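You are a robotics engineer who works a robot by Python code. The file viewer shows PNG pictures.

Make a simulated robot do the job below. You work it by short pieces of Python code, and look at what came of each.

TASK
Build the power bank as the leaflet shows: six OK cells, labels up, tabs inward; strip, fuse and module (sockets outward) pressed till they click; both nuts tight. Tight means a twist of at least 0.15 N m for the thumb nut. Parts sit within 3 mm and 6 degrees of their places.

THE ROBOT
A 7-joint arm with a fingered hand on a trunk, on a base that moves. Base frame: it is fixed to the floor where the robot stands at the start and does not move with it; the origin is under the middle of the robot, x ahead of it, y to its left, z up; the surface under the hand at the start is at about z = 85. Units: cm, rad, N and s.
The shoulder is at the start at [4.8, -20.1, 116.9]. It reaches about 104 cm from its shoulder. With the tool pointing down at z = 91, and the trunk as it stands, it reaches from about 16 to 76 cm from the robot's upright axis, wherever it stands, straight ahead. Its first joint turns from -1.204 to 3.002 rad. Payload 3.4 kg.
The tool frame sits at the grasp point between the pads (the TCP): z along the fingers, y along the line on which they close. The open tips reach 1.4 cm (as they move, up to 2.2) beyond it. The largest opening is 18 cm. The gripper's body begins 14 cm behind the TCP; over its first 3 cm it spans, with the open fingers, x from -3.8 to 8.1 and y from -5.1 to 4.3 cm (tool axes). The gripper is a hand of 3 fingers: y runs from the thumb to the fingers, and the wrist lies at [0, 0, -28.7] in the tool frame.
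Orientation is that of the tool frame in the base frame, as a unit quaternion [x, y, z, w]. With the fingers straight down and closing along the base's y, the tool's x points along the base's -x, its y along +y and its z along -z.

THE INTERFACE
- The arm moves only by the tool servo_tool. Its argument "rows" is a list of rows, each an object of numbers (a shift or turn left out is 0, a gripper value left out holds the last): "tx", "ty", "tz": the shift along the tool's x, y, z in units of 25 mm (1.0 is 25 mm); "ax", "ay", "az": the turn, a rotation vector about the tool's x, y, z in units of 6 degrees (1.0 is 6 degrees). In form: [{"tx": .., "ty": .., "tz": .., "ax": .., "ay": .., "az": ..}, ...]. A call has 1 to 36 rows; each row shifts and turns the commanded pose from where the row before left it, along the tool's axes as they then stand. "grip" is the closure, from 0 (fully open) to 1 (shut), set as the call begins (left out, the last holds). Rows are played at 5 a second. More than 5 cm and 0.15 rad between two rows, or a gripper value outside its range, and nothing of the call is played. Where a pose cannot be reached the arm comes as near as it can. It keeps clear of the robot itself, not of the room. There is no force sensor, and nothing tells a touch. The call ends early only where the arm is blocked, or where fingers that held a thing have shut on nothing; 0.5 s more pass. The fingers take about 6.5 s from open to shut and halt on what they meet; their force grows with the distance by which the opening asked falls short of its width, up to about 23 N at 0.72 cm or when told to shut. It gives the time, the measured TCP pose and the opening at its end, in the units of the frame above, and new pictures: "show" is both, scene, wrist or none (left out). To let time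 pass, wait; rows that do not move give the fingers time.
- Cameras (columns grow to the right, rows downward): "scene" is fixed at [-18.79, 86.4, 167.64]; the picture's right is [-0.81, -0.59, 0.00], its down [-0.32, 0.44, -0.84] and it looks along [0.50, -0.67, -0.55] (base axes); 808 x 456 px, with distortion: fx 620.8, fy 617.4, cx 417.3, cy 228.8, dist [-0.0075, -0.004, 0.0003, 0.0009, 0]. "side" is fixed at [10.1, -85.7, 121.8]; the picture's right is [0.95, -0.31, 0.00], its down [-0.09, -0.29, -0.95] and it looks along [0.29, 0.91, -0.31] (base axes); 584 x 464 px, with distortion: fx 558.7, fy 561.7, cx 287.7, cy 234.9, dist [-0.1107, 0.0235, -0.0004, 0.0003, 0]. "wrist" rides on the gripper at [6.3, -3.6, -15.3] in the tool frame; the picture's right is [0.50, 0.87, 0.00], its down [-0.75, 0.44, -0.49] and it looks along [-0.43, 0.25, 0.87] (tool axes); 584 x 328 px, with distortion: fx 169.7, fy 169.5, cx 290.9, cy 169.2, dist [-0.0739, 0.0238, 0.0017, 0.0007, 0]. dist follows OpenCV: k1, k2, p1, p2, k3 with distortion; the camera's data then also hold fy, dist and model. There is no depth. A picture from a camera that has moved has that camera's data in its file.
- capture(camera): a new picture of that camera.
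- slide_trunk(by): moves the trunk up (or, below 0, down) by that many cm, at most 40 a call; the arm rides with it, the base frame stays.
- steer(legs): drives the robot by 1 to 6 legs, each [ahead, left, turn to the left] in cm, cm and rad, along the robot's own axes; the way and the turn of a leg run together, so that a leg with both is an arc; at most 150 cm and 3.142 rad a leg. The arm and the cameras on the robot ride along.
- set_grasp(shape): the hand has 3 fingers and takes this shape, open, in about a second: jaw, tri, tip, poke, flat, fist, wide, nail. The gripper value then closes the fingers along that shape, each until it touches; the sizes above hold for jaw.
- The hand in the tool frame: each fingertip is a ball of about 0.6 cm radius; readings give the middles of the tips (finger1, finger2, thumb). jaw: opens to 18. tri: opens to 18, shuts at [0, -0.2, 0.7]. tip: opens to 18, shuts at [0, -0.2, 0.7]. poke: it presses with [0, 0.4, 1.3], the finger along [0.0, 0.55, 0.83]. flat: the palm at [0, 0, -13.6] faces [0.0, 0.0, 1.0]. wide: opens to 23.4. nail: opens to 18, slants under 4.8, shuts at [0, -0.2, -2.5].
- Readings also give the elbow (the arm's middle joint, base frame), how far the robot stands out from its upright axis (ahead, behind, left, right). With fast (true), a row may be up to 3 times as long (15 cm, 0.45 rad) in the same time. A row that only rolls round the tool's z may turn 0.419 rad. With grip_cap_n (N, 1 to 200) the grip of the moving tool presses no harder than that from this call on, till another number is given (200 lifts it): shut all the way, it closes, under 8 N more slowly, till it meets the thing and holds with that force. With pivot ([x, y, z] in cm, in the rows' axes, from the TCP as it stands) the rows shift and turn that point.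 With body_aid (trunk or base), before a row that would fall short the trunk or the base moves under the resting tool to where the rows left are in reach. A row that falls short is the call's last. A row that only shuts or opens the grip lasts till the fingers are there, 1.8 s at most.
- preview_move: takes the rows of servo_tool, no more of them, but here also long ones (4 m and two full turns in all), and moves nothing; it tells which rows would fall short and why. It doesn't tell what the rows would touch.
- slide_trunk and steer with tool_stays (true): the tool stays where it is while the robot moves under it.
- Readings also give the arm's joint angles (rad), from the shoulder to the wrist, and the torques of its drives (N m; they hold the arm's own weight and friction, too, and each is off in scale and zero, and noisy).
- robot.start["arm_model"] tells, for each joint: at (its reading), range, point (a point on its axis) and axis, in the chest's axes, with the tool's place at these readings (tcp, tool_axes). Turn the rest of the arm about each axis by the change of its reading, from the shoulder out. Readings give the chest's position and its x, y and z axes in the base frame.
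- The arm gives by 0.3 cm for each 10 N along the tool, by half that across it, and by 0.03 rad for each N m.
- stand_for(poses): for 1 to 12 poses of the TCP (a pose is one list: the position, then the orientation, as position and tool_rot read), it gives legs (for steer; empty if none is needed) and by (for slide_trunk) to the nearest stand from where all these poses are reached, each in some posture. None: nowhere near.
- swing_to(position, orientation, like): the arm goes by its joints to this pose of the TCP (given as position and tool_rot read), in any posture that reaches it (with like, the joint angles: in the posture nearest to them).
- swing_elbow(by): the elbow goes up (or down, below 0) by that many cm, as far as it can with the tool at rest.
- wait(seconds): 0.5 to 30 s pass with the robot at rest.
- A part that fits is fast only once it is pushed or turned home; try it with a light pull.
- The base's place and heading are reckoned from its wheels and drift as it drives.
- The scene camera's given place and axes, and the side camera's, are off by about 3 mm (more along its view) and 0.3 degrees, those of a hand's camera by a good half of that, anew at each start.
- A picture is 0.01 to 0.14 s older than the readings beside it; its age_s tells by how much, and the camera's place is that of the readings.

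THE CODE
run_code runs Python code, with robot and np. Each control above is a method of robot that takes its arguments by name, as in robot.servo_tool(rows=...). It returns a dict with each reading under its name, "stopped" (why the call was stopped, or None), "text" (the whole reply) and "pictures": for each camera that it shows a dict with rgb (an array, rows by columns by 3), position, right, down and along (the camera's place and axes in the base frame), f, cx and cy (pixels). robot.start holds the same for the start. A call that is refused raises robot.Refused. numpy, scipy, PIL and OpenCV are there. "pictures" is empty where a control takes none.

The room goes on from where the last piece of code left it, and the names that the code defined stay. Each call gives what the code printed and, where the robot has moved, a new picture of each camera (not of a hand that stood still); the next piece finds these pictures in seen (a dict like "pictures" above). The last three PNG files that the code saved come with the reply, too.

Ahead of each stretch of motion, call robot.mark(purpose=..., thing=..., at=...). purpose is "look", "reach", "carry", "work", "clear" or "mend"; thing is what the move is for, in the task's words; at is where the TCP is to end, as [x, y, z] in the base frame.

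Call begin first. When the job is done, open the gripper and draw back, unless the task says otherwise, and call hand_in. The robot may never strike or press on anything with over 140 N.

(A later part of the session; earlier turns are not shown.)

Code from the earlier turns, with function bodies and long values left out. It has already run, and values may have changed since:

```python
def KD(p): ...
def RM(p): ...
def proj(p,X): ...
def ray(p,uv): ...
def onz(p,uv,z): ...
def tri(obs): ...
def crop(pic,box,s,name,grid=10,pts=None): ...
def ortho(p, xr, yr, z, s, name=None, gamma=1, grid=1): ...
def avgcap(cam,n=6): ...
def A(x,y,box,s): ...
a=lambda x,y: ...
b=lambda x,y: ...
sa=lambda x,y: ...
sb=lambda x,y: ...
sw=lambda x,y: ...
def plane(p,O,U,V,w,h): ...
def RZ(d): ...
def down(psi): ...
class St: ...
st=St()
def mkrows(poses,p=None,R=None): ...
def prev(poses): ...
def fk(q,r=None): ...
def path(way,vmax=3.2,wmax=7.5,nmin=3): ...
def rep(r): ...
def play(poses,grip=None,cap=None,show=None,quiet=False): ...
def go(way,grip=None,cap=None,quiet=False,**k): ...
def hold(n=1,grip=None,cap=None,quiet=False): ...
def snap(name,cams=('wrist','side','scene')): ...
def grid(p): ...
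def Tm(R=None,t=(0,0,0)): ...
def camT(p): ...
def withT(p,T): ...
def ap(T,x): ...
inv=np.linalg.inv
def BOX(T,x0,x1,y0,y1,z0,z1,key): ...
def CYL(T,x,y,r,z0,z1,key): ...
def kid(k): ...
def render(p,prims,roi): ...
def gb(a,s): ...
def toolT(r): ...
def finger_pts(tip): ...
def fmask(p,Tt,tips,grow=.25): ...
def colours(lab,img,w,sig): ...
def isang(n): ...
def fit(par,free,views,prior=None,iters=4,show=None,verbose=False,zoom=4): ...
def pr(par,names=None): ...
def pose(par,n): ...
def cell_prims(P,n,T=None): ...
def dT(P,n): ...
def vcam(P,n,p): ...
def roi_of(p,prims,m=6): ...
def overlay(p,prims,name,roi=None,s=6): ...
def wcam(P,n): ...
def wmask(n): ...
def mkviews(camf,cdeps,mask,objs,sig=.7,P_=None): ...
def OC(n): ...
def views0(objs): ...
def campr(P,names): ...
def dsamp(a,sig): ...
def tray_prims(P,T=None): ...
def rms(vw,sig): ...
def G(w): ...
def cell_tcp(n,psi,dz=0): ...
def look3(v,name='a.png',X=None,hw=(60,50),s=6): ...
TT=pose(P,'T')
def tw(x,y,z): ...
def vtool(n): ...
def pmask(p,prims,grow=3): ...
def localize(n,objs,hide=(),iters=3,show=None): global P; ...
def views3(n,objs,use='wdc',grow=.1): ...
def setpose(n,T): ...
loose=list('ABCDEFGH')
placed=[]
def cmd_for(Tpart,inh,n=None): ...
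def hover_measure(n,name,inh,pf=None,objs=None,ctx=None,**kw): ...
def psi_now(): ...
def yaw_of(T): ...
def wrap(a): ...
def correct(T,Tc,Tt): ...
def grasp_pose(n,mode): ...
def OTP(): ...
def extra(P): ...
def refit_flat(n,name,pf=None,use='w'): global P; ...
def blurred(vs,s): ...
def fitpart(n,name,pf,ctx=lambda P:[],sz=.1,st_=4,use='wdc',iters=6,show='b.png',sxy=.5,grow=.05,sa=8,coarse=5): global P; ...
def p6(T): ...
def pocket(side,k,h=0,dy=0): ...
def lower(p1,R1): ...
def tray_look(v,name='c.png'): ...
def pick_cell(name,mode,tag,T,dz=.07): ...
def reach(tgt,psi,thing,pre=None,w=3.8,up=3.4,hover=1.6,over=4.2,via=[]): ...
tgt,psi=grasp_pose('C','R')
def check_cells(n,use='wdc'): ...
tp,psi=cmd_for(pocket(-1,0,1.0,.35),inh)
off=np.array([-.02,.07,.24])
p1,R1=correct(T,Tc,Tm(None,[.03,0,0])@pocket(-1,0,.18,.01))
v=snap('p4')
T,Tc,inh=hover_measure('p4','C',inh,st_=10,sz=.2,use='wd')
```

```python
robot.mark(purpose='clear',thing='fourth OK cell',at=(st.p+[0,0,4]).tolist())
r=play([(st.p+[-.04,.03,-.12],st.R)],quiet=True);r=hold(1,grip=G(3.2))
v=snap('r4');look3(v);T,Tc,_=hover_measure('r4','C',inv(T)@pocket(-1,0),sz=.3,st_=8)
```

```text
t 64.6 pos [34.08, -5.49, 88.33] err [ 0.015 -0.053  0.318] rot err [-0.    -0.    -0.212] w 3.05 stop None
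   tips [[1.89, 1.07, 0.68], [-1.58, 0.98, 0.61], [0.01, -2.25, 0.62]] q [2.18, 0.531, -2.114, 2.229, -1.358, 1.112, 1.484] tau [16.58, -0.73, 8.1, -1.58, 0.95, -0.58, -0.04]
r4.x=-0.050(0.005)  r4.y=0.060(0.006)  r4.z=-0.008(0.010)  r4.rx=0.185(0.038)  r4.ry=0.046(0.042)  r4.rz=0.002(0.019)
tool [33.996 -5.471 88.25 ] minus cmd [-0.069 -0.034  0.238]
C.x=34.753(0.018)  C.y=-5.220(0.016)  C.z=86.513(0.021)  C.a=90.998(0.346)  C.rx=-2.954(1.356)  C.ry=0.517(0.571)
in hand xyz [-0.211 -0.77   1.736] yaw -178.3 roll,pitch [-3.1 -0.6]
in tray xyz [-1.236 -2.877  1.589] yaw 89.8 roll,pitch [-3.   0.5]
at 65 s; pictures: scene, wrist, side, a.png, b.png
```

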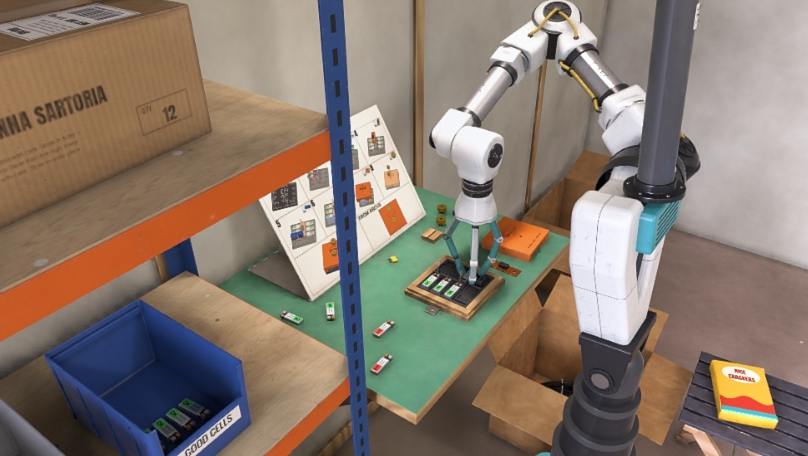

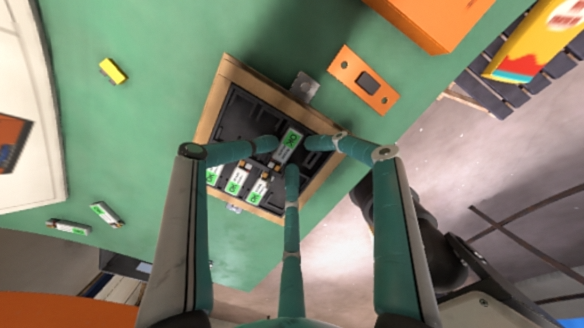

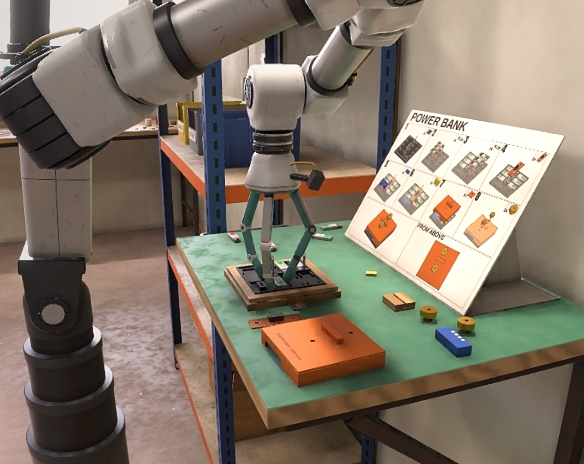

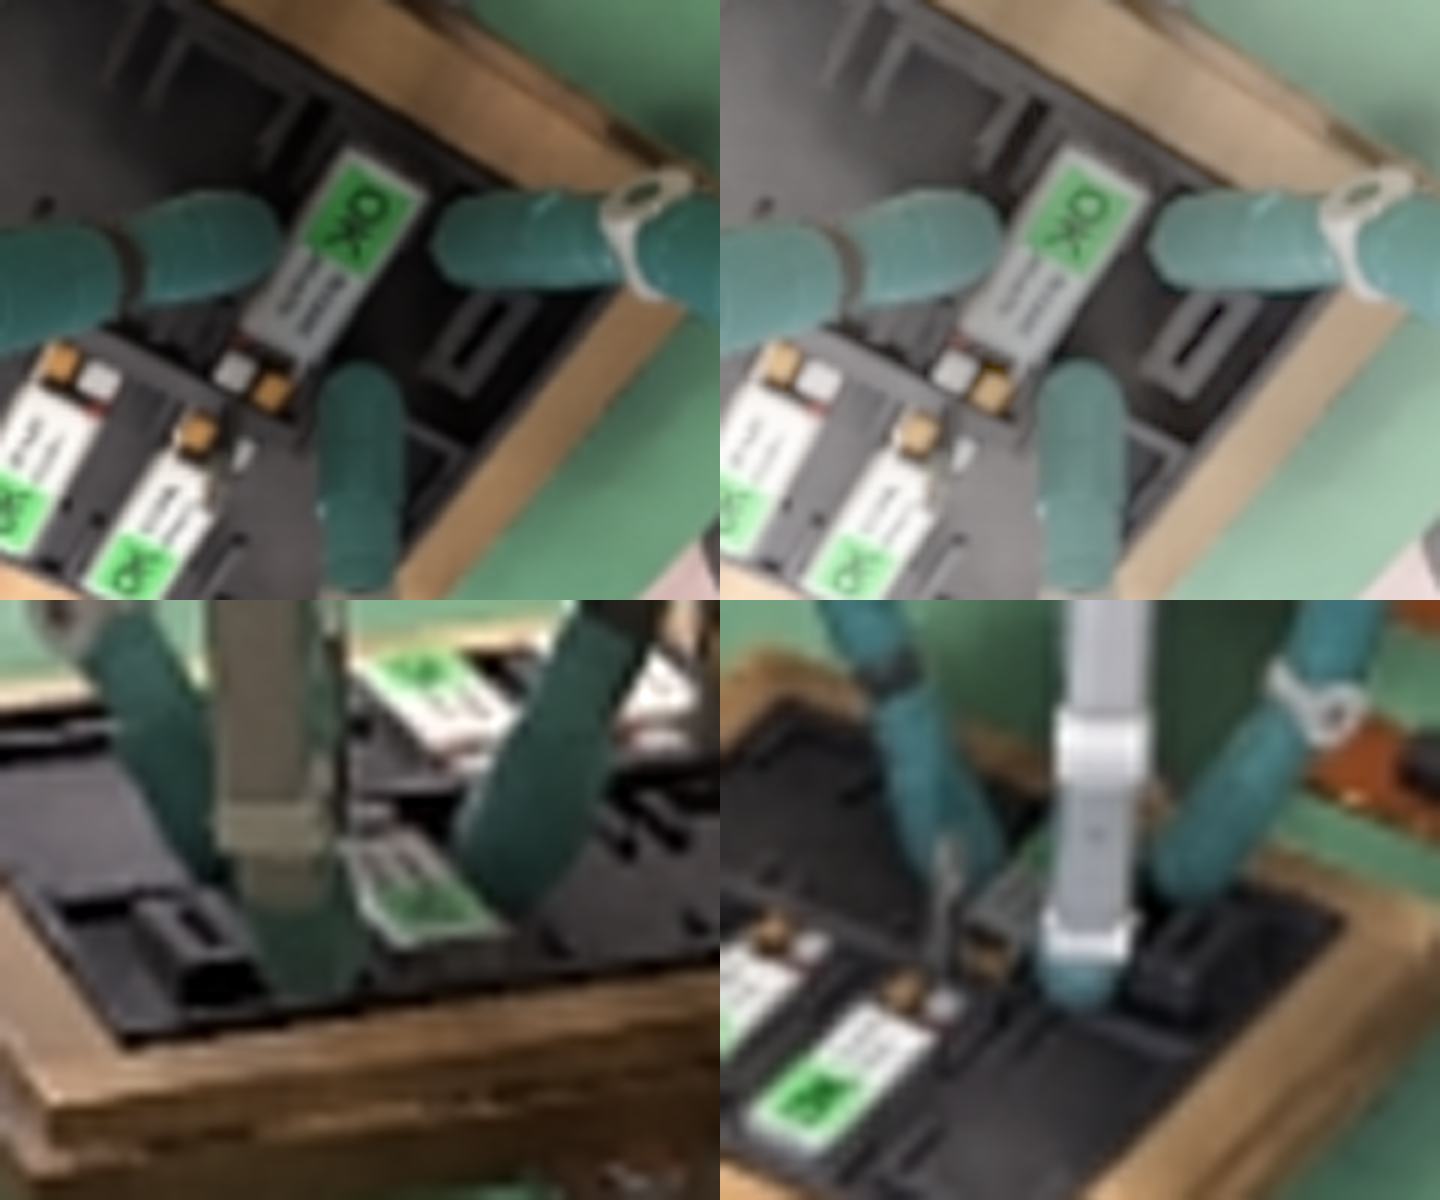

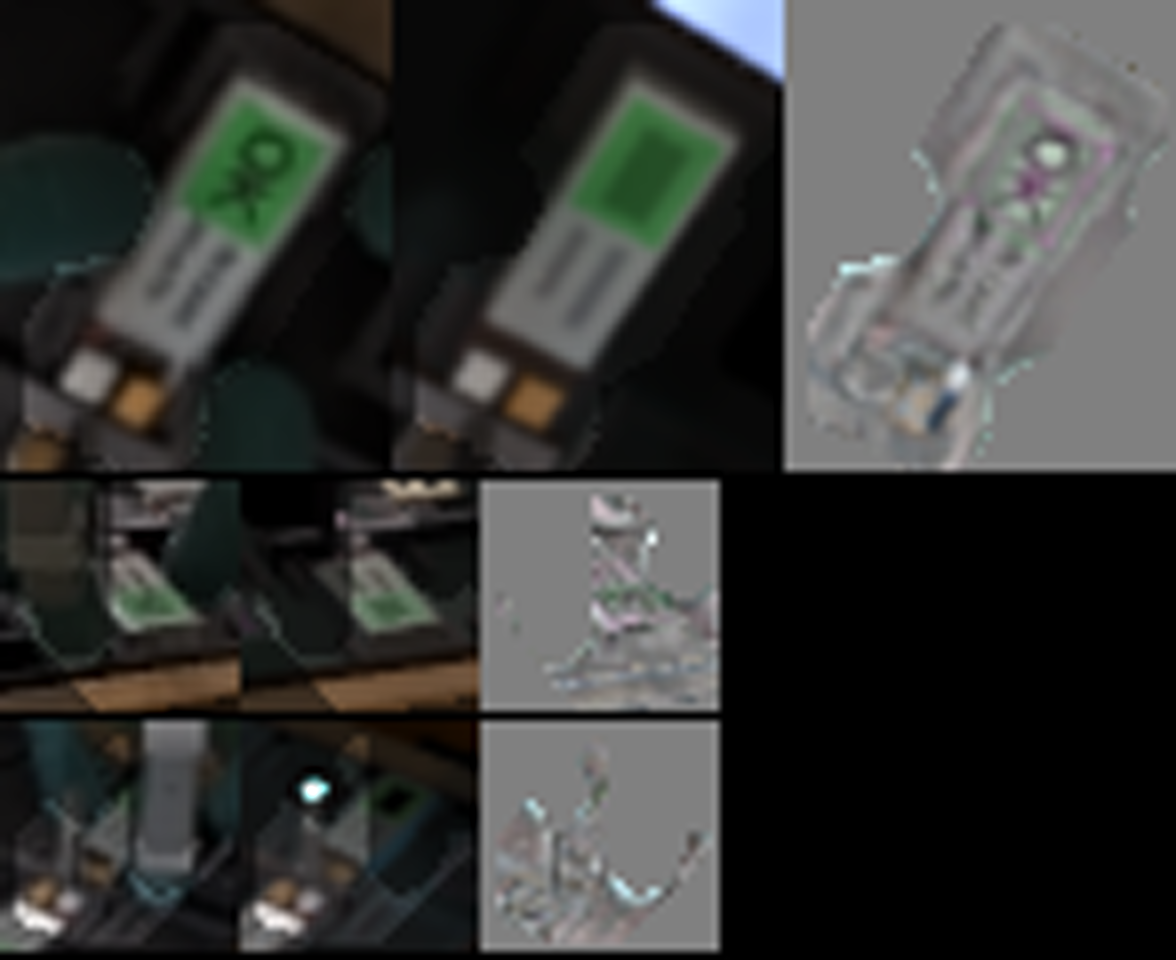

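```python
loose.remove('C');placed.append('C')
tgt,psi=grasp_pose('D','end');print(tgt,psi)
print(prev([(st.p+[0,0,5],st.R),(tgt+[0,0,4],down(psi)),(tgt,down(psi)),((37.6,-7,93),down(0)),((37.6,-7,88),down(-1))])['text'])
reach(tgt,psi,'fifth OK cell',w=3.1,up=5.0,over=5.0)
v=snap('a5');look3(v)
T=localize('a5',[OTP()]+[OC(n) for n in loose if n!='D']);refit_flat('a5','D');tray_look(v)
```

```text
[52.915 18.214 86.375] 45.10276600000188
every row is in reach
fingertips at the last pose, as now bent (base frame): [[35.6, -5.8, 87.5], [39.1, -6.0, 87.6], [37.5, -9.2, 87.6]]
t 70.4 pos [53.0, 18.15, 88.14] err [ 0.055 -0.014  0.415] rot err [-0.168 -0.194 -0.075] w 3.1 stop None
   tips [[1.89, 1.07, 0.68], [-1.86, 1.12, 0.67], [0.01, -2.25, 0.62]] q [2.016, -0.098, -2.11, 1.223, -1.019, 1.197, 1.901] tau [22.85, 4.15, 7.64, -4.25, 0.7, -0.17, -0.1]
a5.x=-0.086(0.014)  a5.y=0.010(0.014)  a5.z=0.049(0.017)  a5.rx=0.009(0.093)  a5.ry=-0.159(0.055)  a5.rz=-0.180(0.045)
tool [52.965 18.139 88.049] minus cmd [ 0.02  -0.025  0.324]
D.x=51.911(0.008)  D.y=19.262(0.008)  D.a=136.349(0.299)
at 70 s; pictures: scene, wrist, side, a.png, b.png, c.png
```

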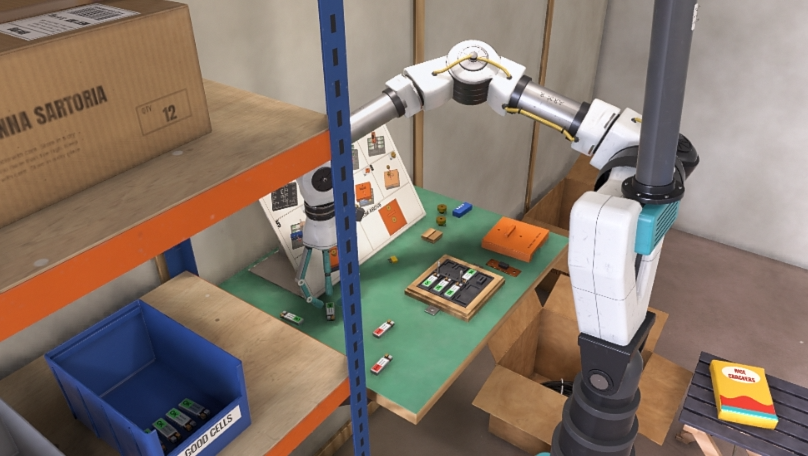

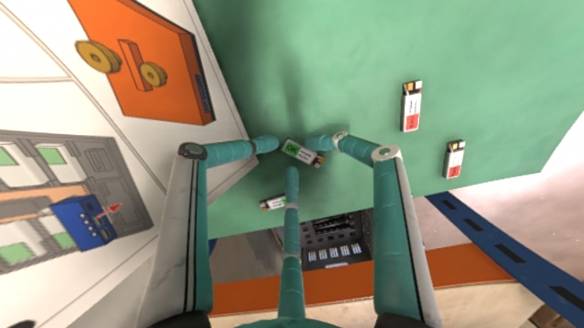

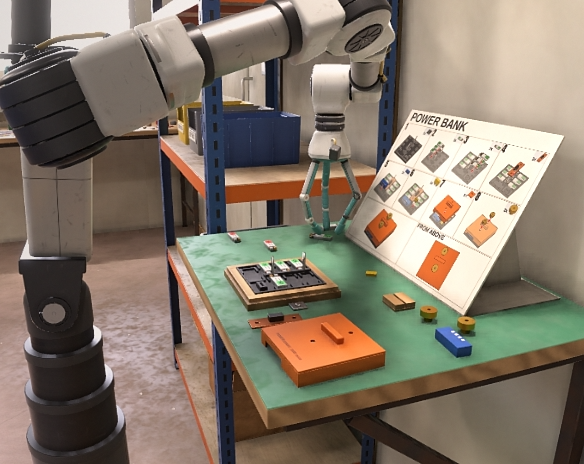

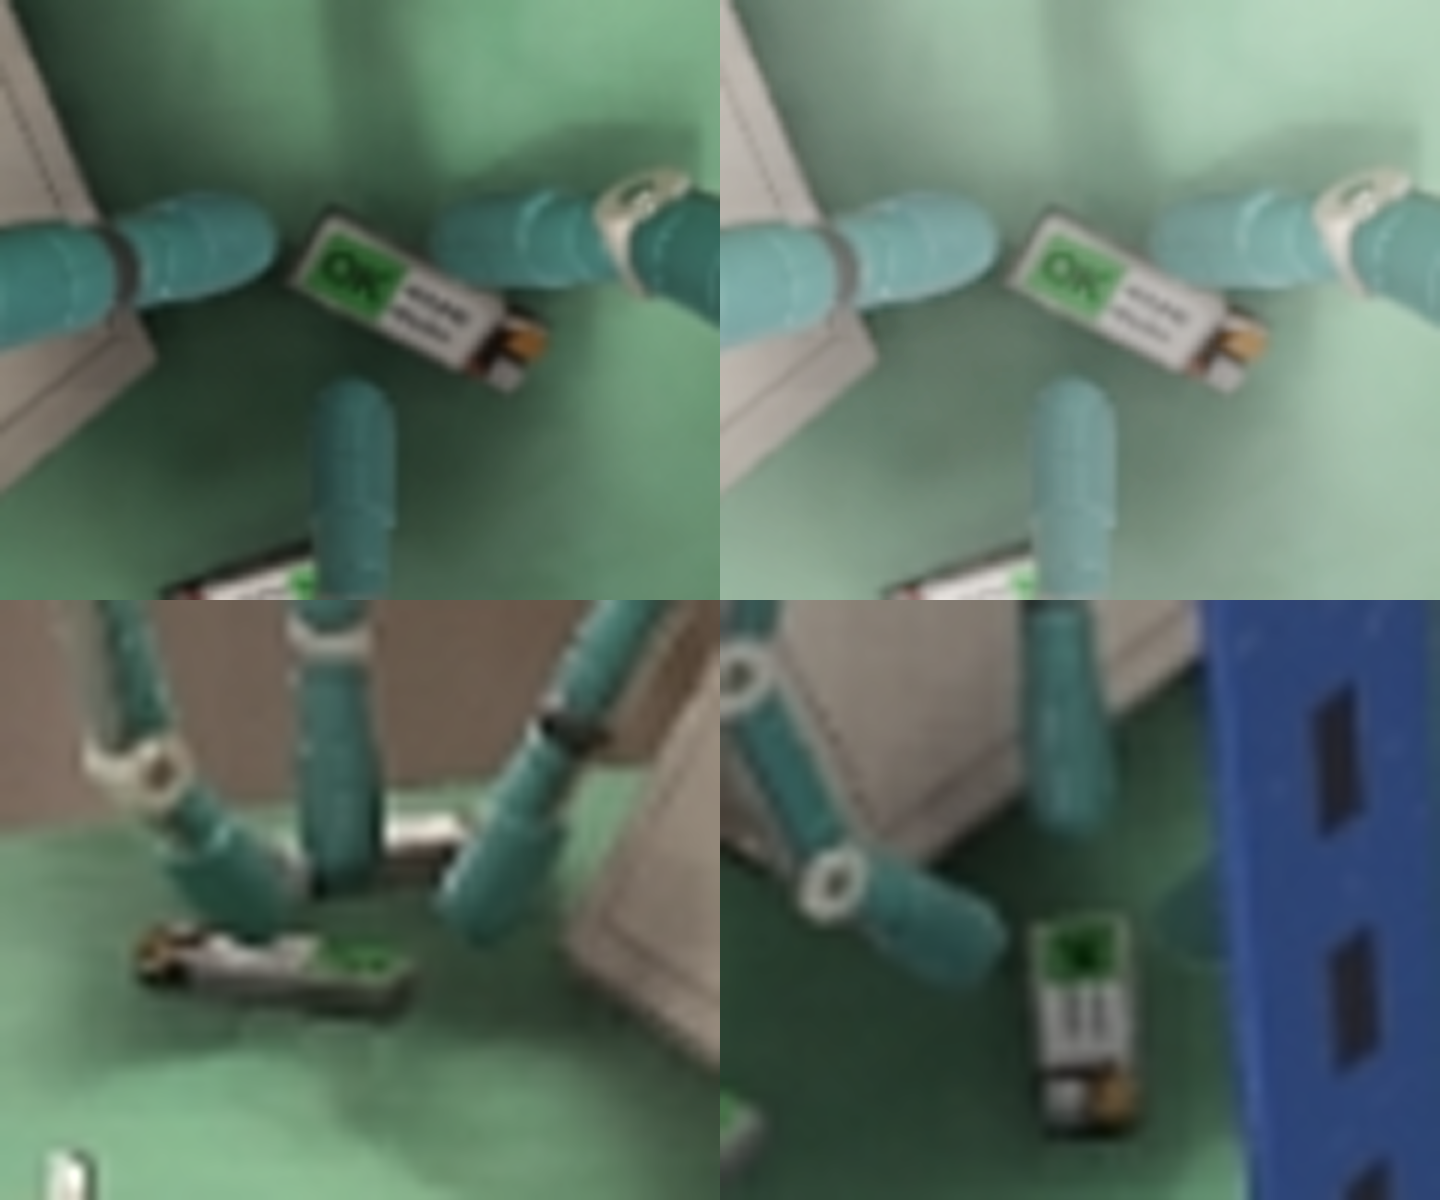

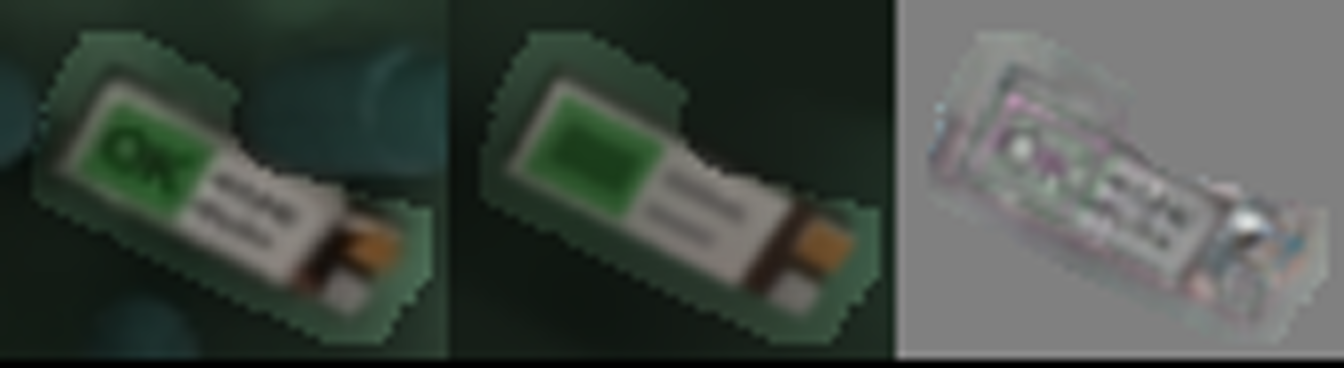

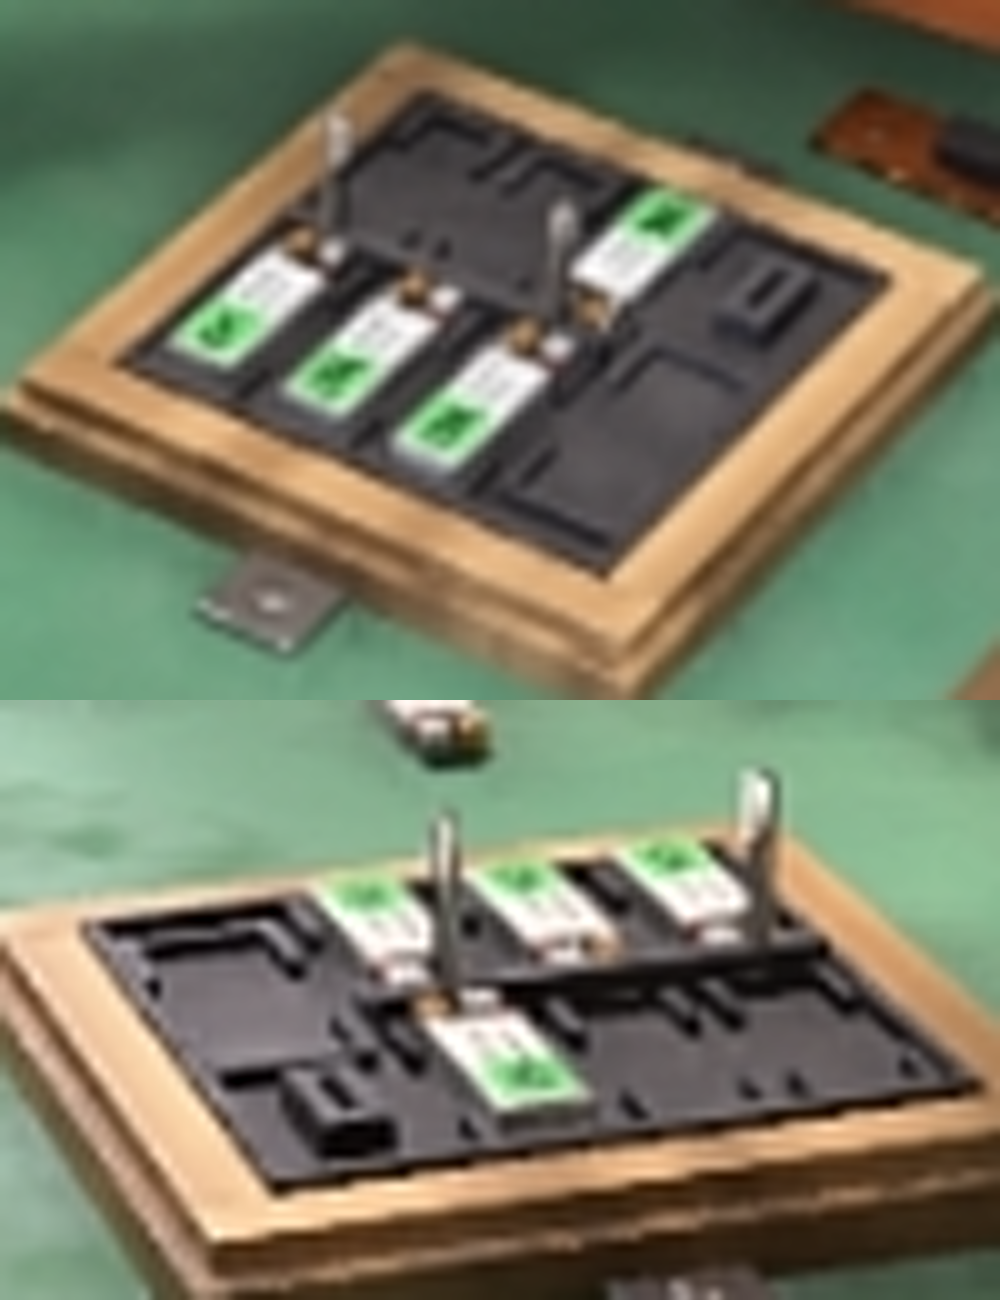

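```python
inh=pick_cell('D','end','g5',T,dz=0)
assert 1.3<st.last['grip_width']<2.7 and abs(inh[2,2])>.99
tp,psi=cmd_for(pocket(-1,1,1.05,.15),inh);print(tp,psi)
off=np.array([-.02,.07,.24])
robot.mark(purpose='carry',thing='fifth OK cell',at=(tp-[0,-.15,.7]).tolist())
r=go([(np.r_[st.p[:2]+[-.8,-.6],92.8],st.R),(np.r_[tp[:2]+[0,-.2],92.8],down(psi)),(tp-off,down(psi))],vmax=1.9)
v=snap('h5');look3(v)
T,Tc,inh=hover_measure('h5','D',inh,st_=8)
```

```text
t 73.4 pos [52.91, 18.29, 86.4] err [-0.009 -0.017  0.349] rot err [ 0.045 -0.105 -0.087] w 1.63 stop None
   tips [[1.12, 0.64, 0.7], [-1.24, 0.61, 0.62], [-0.03, -1.07, 0.61]] q [1.988, -0.105, -2.119, 1.216, -1.033, 1.178, 1.887] tau [21.78, 4.26, 6.69, -3.55, 0.65, 0.22, -0.09]
g5.x=-0.057(0.012)  g5.y=-0.031(0.012)  g5.z=0.029(0.013)  g5.rx=-0.014(0.087)  g5.ry=-0.108(0.052)  g5.rz=-0.068(0.047)
tool [52.919 18.331 86.385] minus cmd [0.001 0.024 0.335]
D.x=51.947(0.031)  D.y=19.440(0.033)  D.z=84.829(0.035)  D.a=135.506(0.896)  D.rx=-0.019(1.810)  D.ry=0.793(1.195)
in hand xyz [-0.125  1.475  1.551] yaw 90.7 roll,pitch [ 0.1 -0.6]
[37.526 -6.782 89.137] 1.930062699865033
t 78.8 pos [37.38, -6.79, 89.18] err [-0.166  0.062  0.283] rot err [ 0.115  0.002 -0.326] w 1.36 stop None
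   tips [[1.32, 0.67, 0.77], [-1.21, 0.66, 0.67], [-0.02, -1.07, 0.73]] q [2.388, 0.466, -2.368, 2.164, -1.183, 0.927, 2.845] tau [16.33, -0.39, 6.5, -3.11, 0.74, -0.25, 0.05]
h5.x=0.085(0.006)  h5.y=0.024(0.006)  h5.z=0.101(0.012)  h5.rx=0.002(0.040)  h5.ry=0.118(0.062)  h5.rz=-0.132(0.030)
tool [37.408 -6.842 89.151] minus cmd [-0.137  0.01   0.254]
D.x=37.426(0.034)  D.y=-5.423(0.028)  D.z=87.541(0.039)  D.a=91.958(0.894)  D.rx=2.063(1.696)  D.ry=1.883(1.287)
in hand xyz [-0.062  1.42   1.608] yaw 89.7 roll,pitch [ 2.  -1.8]
in tray xyz [ 1.432 -3.136  2.616] yaw 90.8 roll,pitch [2.1 1.9]
at 79 s; pictures: scene, wrist, side, c.png, a.png, b.png
```

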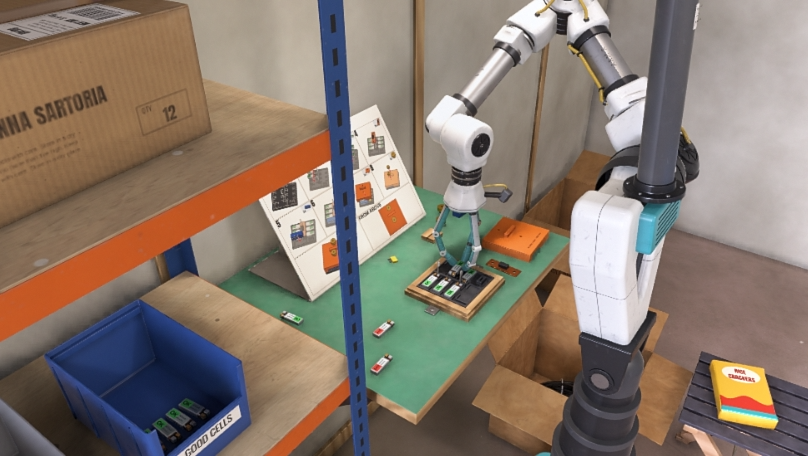

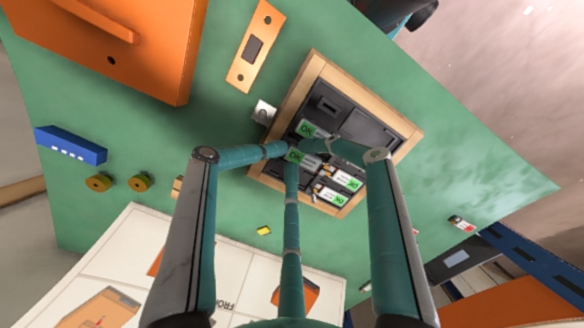

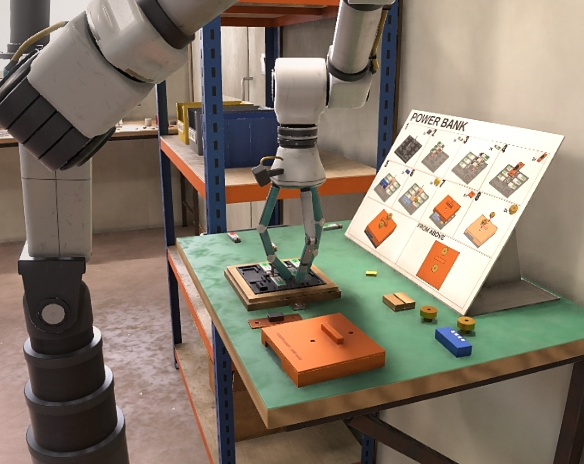

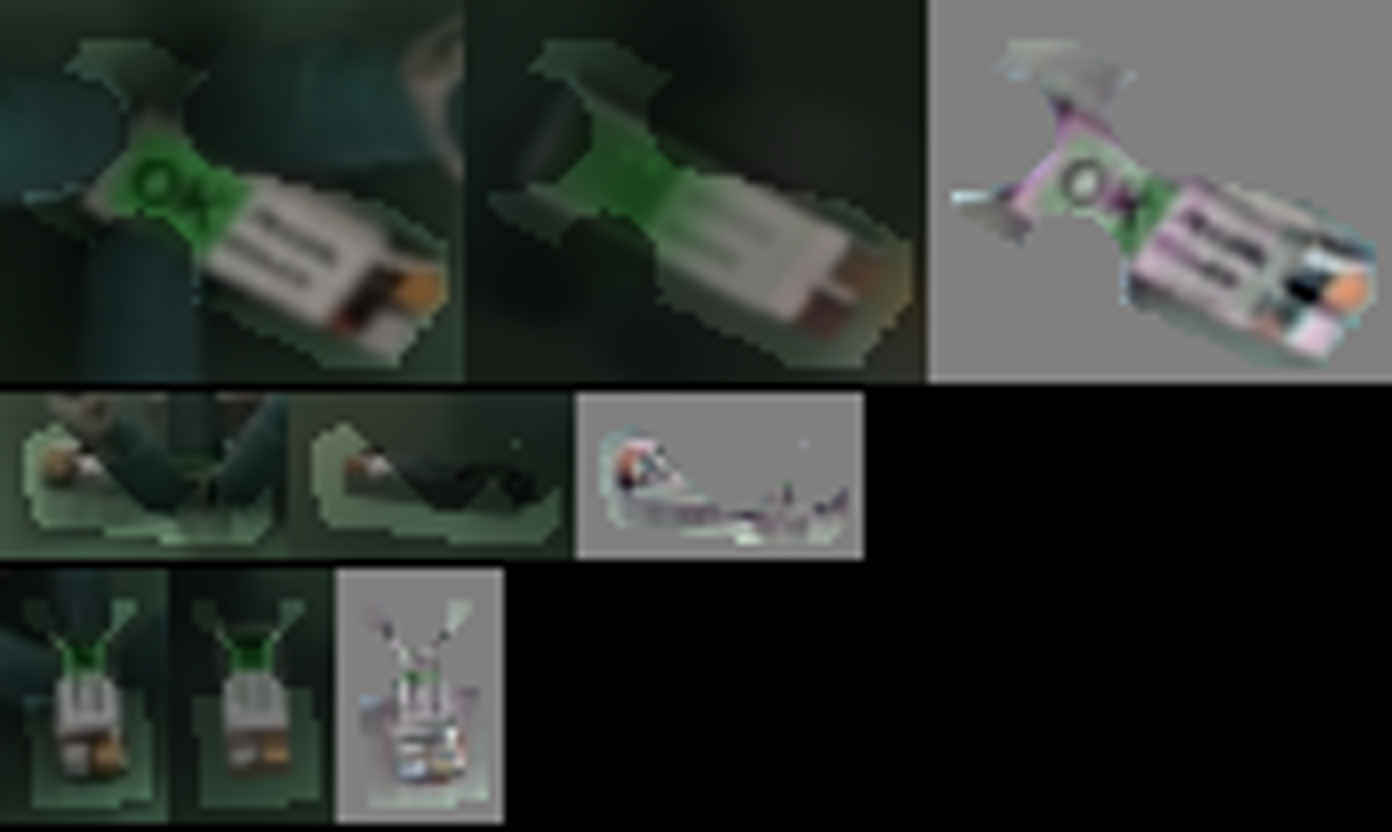

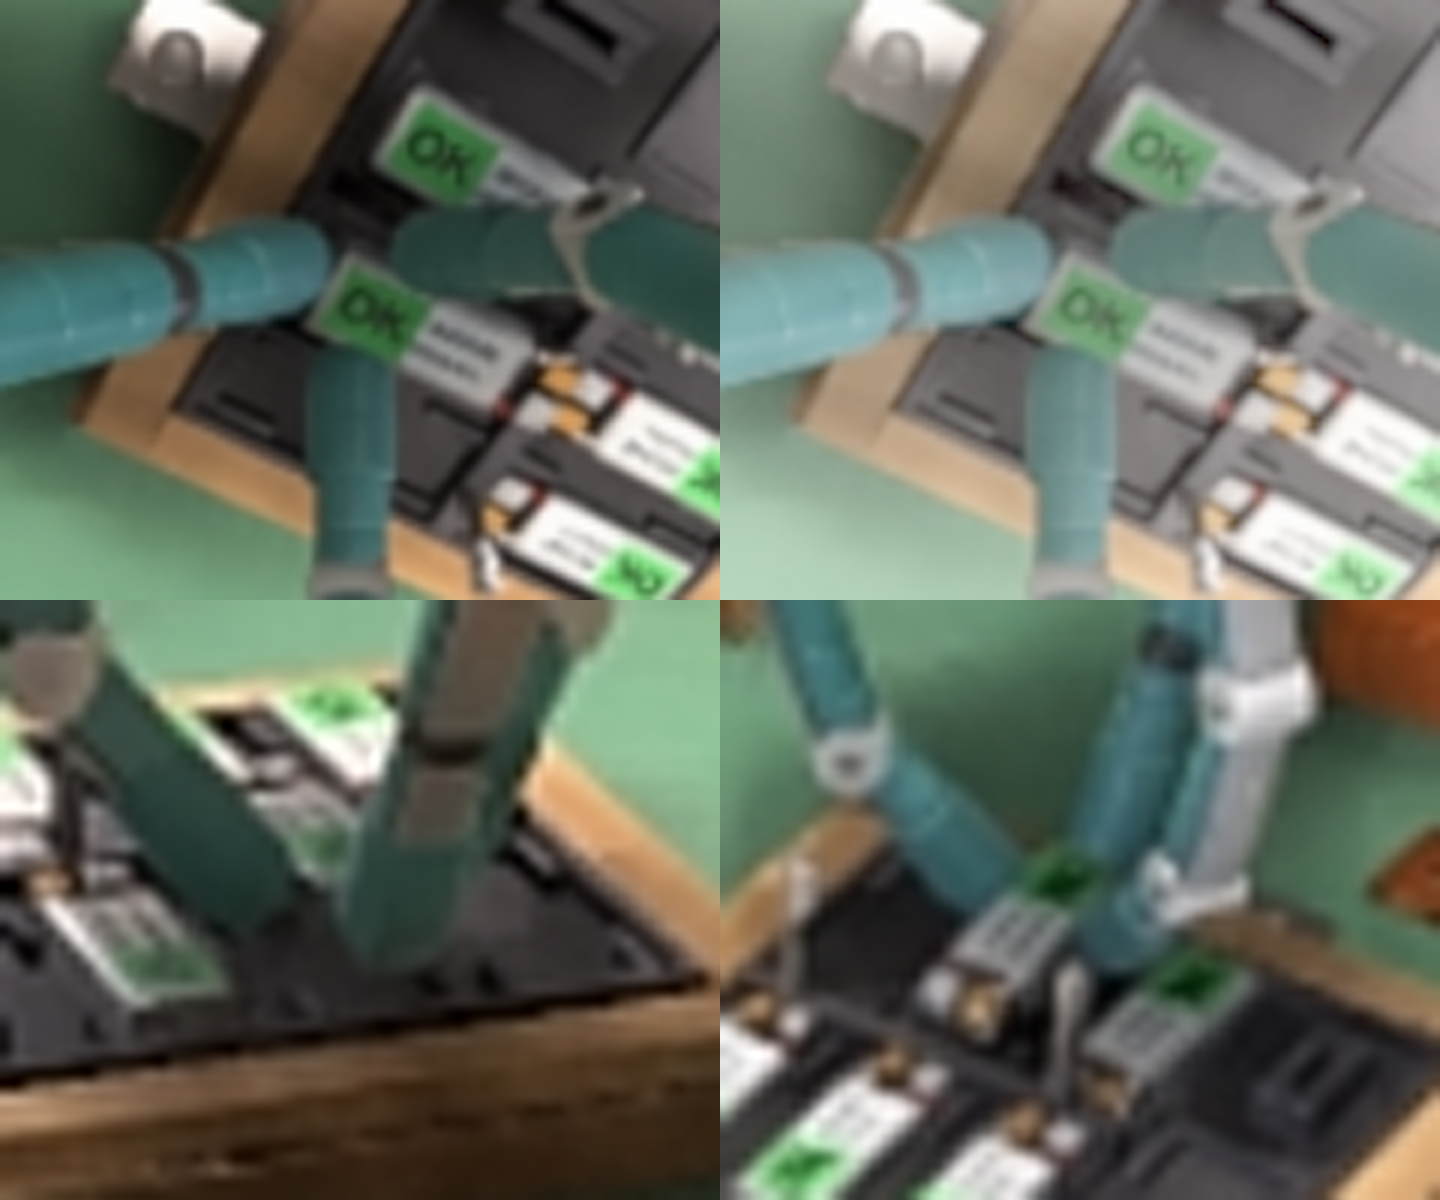

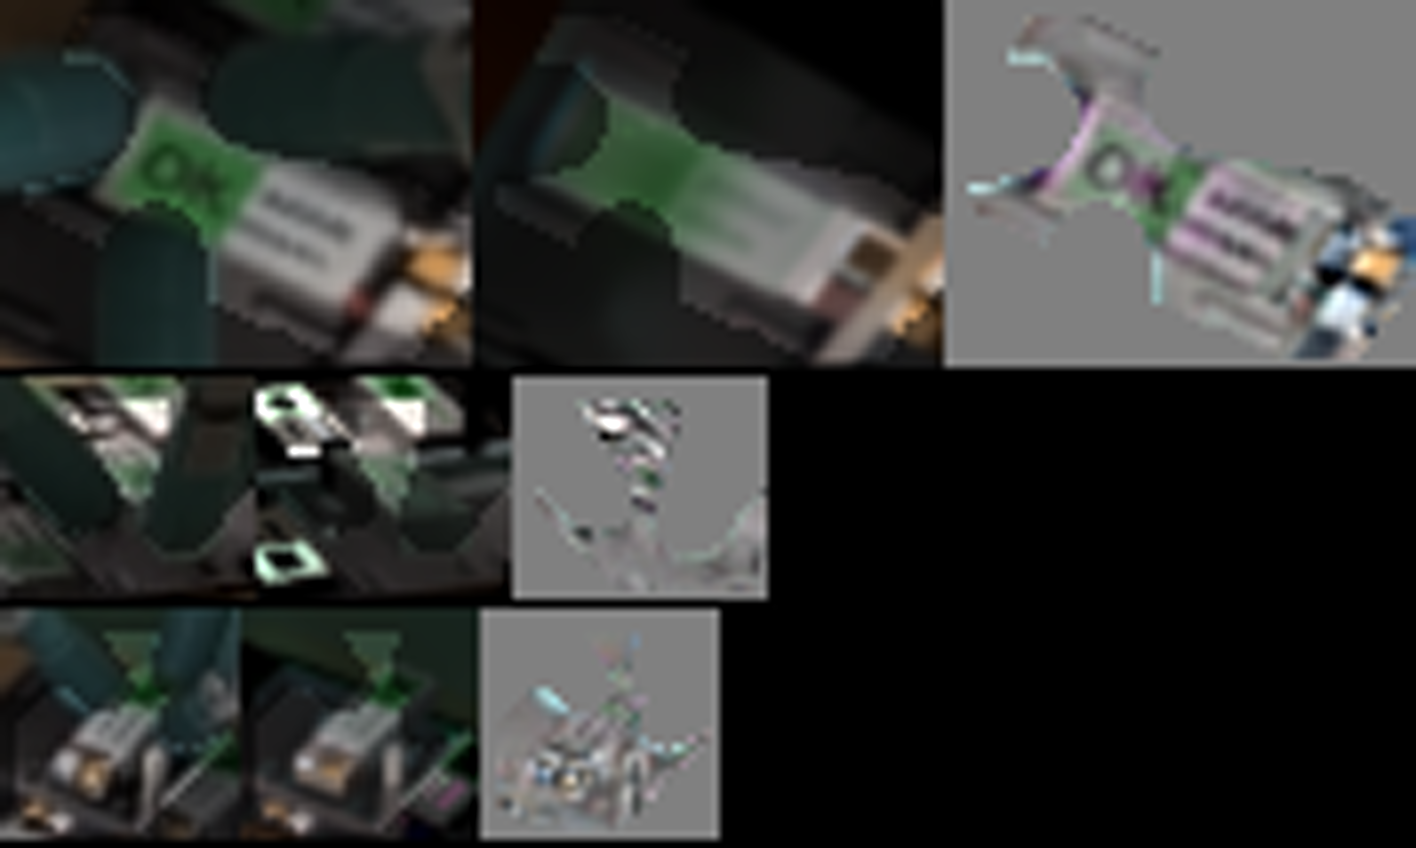

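```python
inh[:3,3]=[-.1,1.88,1.5]
T,Tc,inh=hover_measure('h5','D',inh,st_=6,coarse=0,iters=10)
```

```text
h5.x=0.104(0.006)  h5.y=0.026(0.006)  h5.z=0.125(0.012)  h5.rx=-0.013(0.038)  h5.ry=0.096(0.065)  h5.rz=-0.091(0.030)
tool [37.428 -6.84  89.174] minus cmd [-0.117  0.012  0.277]
D.x=37.298(0.024)  D.y=-4.960(0.018)  D.z=87.747(0.028)  D.a=93.830(0.506)  D.rx=1.121(1.336)  D.ry=2.120(0.728)
in hand xyz [0.071 1.886 1.424] yaw 87.9 roll,pitch [ 1.1 -2. ]
in tray xyz [ 1.314 -2.67   2.823] yaw 92.6 roll,pitch [1.1 2.1]
at 79 s; pictures: b.png
```

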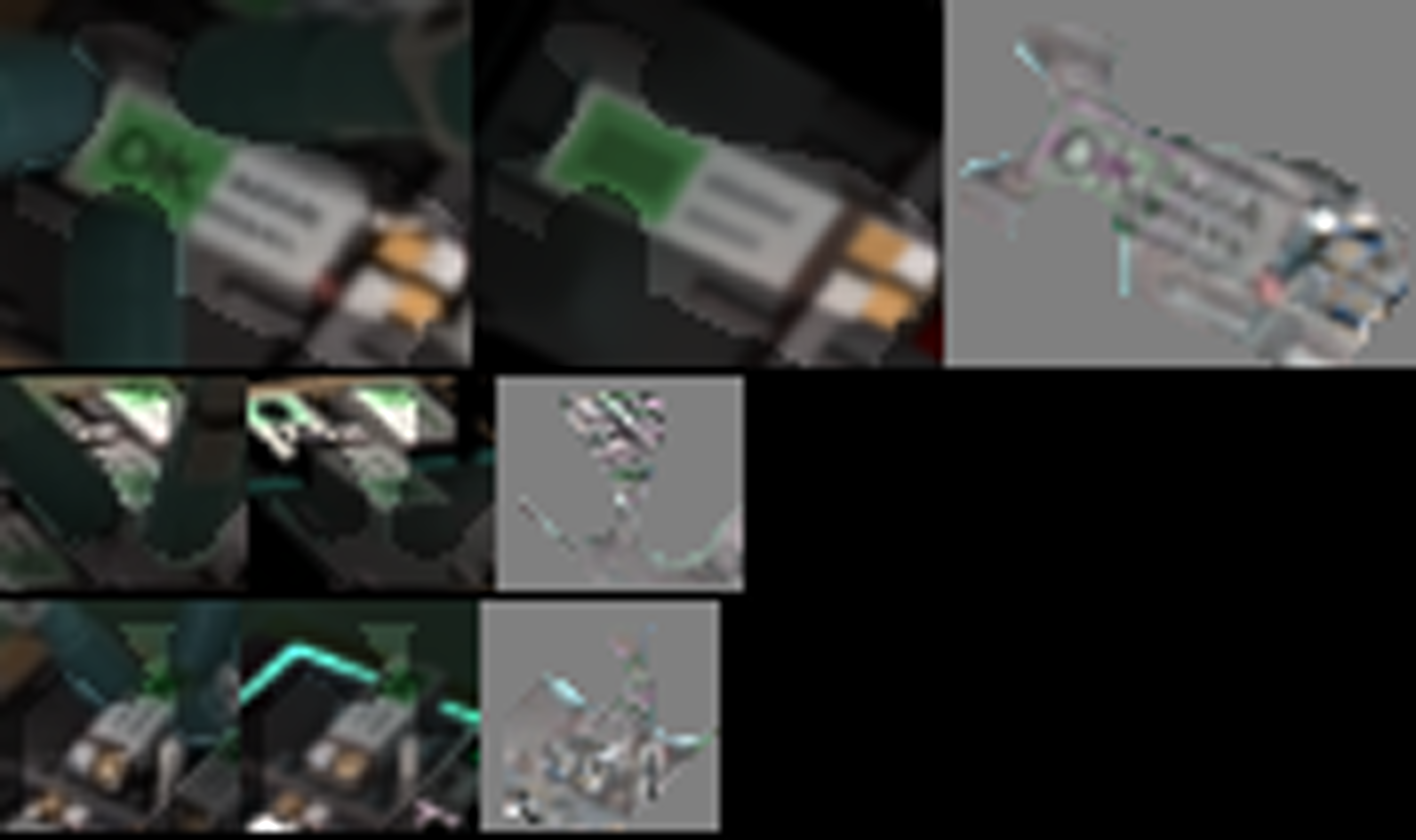

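```python
localize.__defaults__=((),7,None)
p1,R1=correct(T,Tc,pocket(-1,1,.33));lower(p1,R1)
v=snap('p5');look3(v);T,Tc,inh=hover_measure('p5','D',inh,coarse=0,iters=10)
```

```text
correction [ 0.213 -0.197 -0.881] -2.63
t 80.1 pos [37.68, -7.16, 88.52] err [-0.079 -0.11   0.504] rot err [ 0.     0.    -0.336] w 1.41 stop None
   tips [[1.22, 0.69, 0.67], [-1.21, 0.66, 0.67], [-0.02, -1.07, 0.73]] q [2.379, 0.463, -2.384, 2.159, -1.194, 0.911, 2.889] tau [15.38, -1.74, 6.25, -3.08, 0.37, -0.43, 0.0]
p5.x=-0.036(0.005)  p5.y=-0.001(0.005)  p5.z=0.092(0.011)  p5.rx=0.031(0.035)  p5.ry=0.049(0.056)  p5.rz=-0.043(0.026)
tool [37.632 -7.073 88.443] minus cmd [-0.127 -0.023  0.427]
D.x=37.615(0.025)  D.y=-5.163(0.018)  D.z=87.035(0.025)  D.a=91.323(0.536)  D.rx=-0.290(1.369)  D.ry=1.998(0.780)
in hand xyz [0.047 1.912 1.404] yaw 87.8 roll,pitch [-0.3 -1.9]
in tray xyz [ 1.627 -2.88   2.11 ] yaw 90.1 roll,pitch [-0.3  2. ]
at 80 s; pictures: scene, wrist, side, a.png, b.png
```

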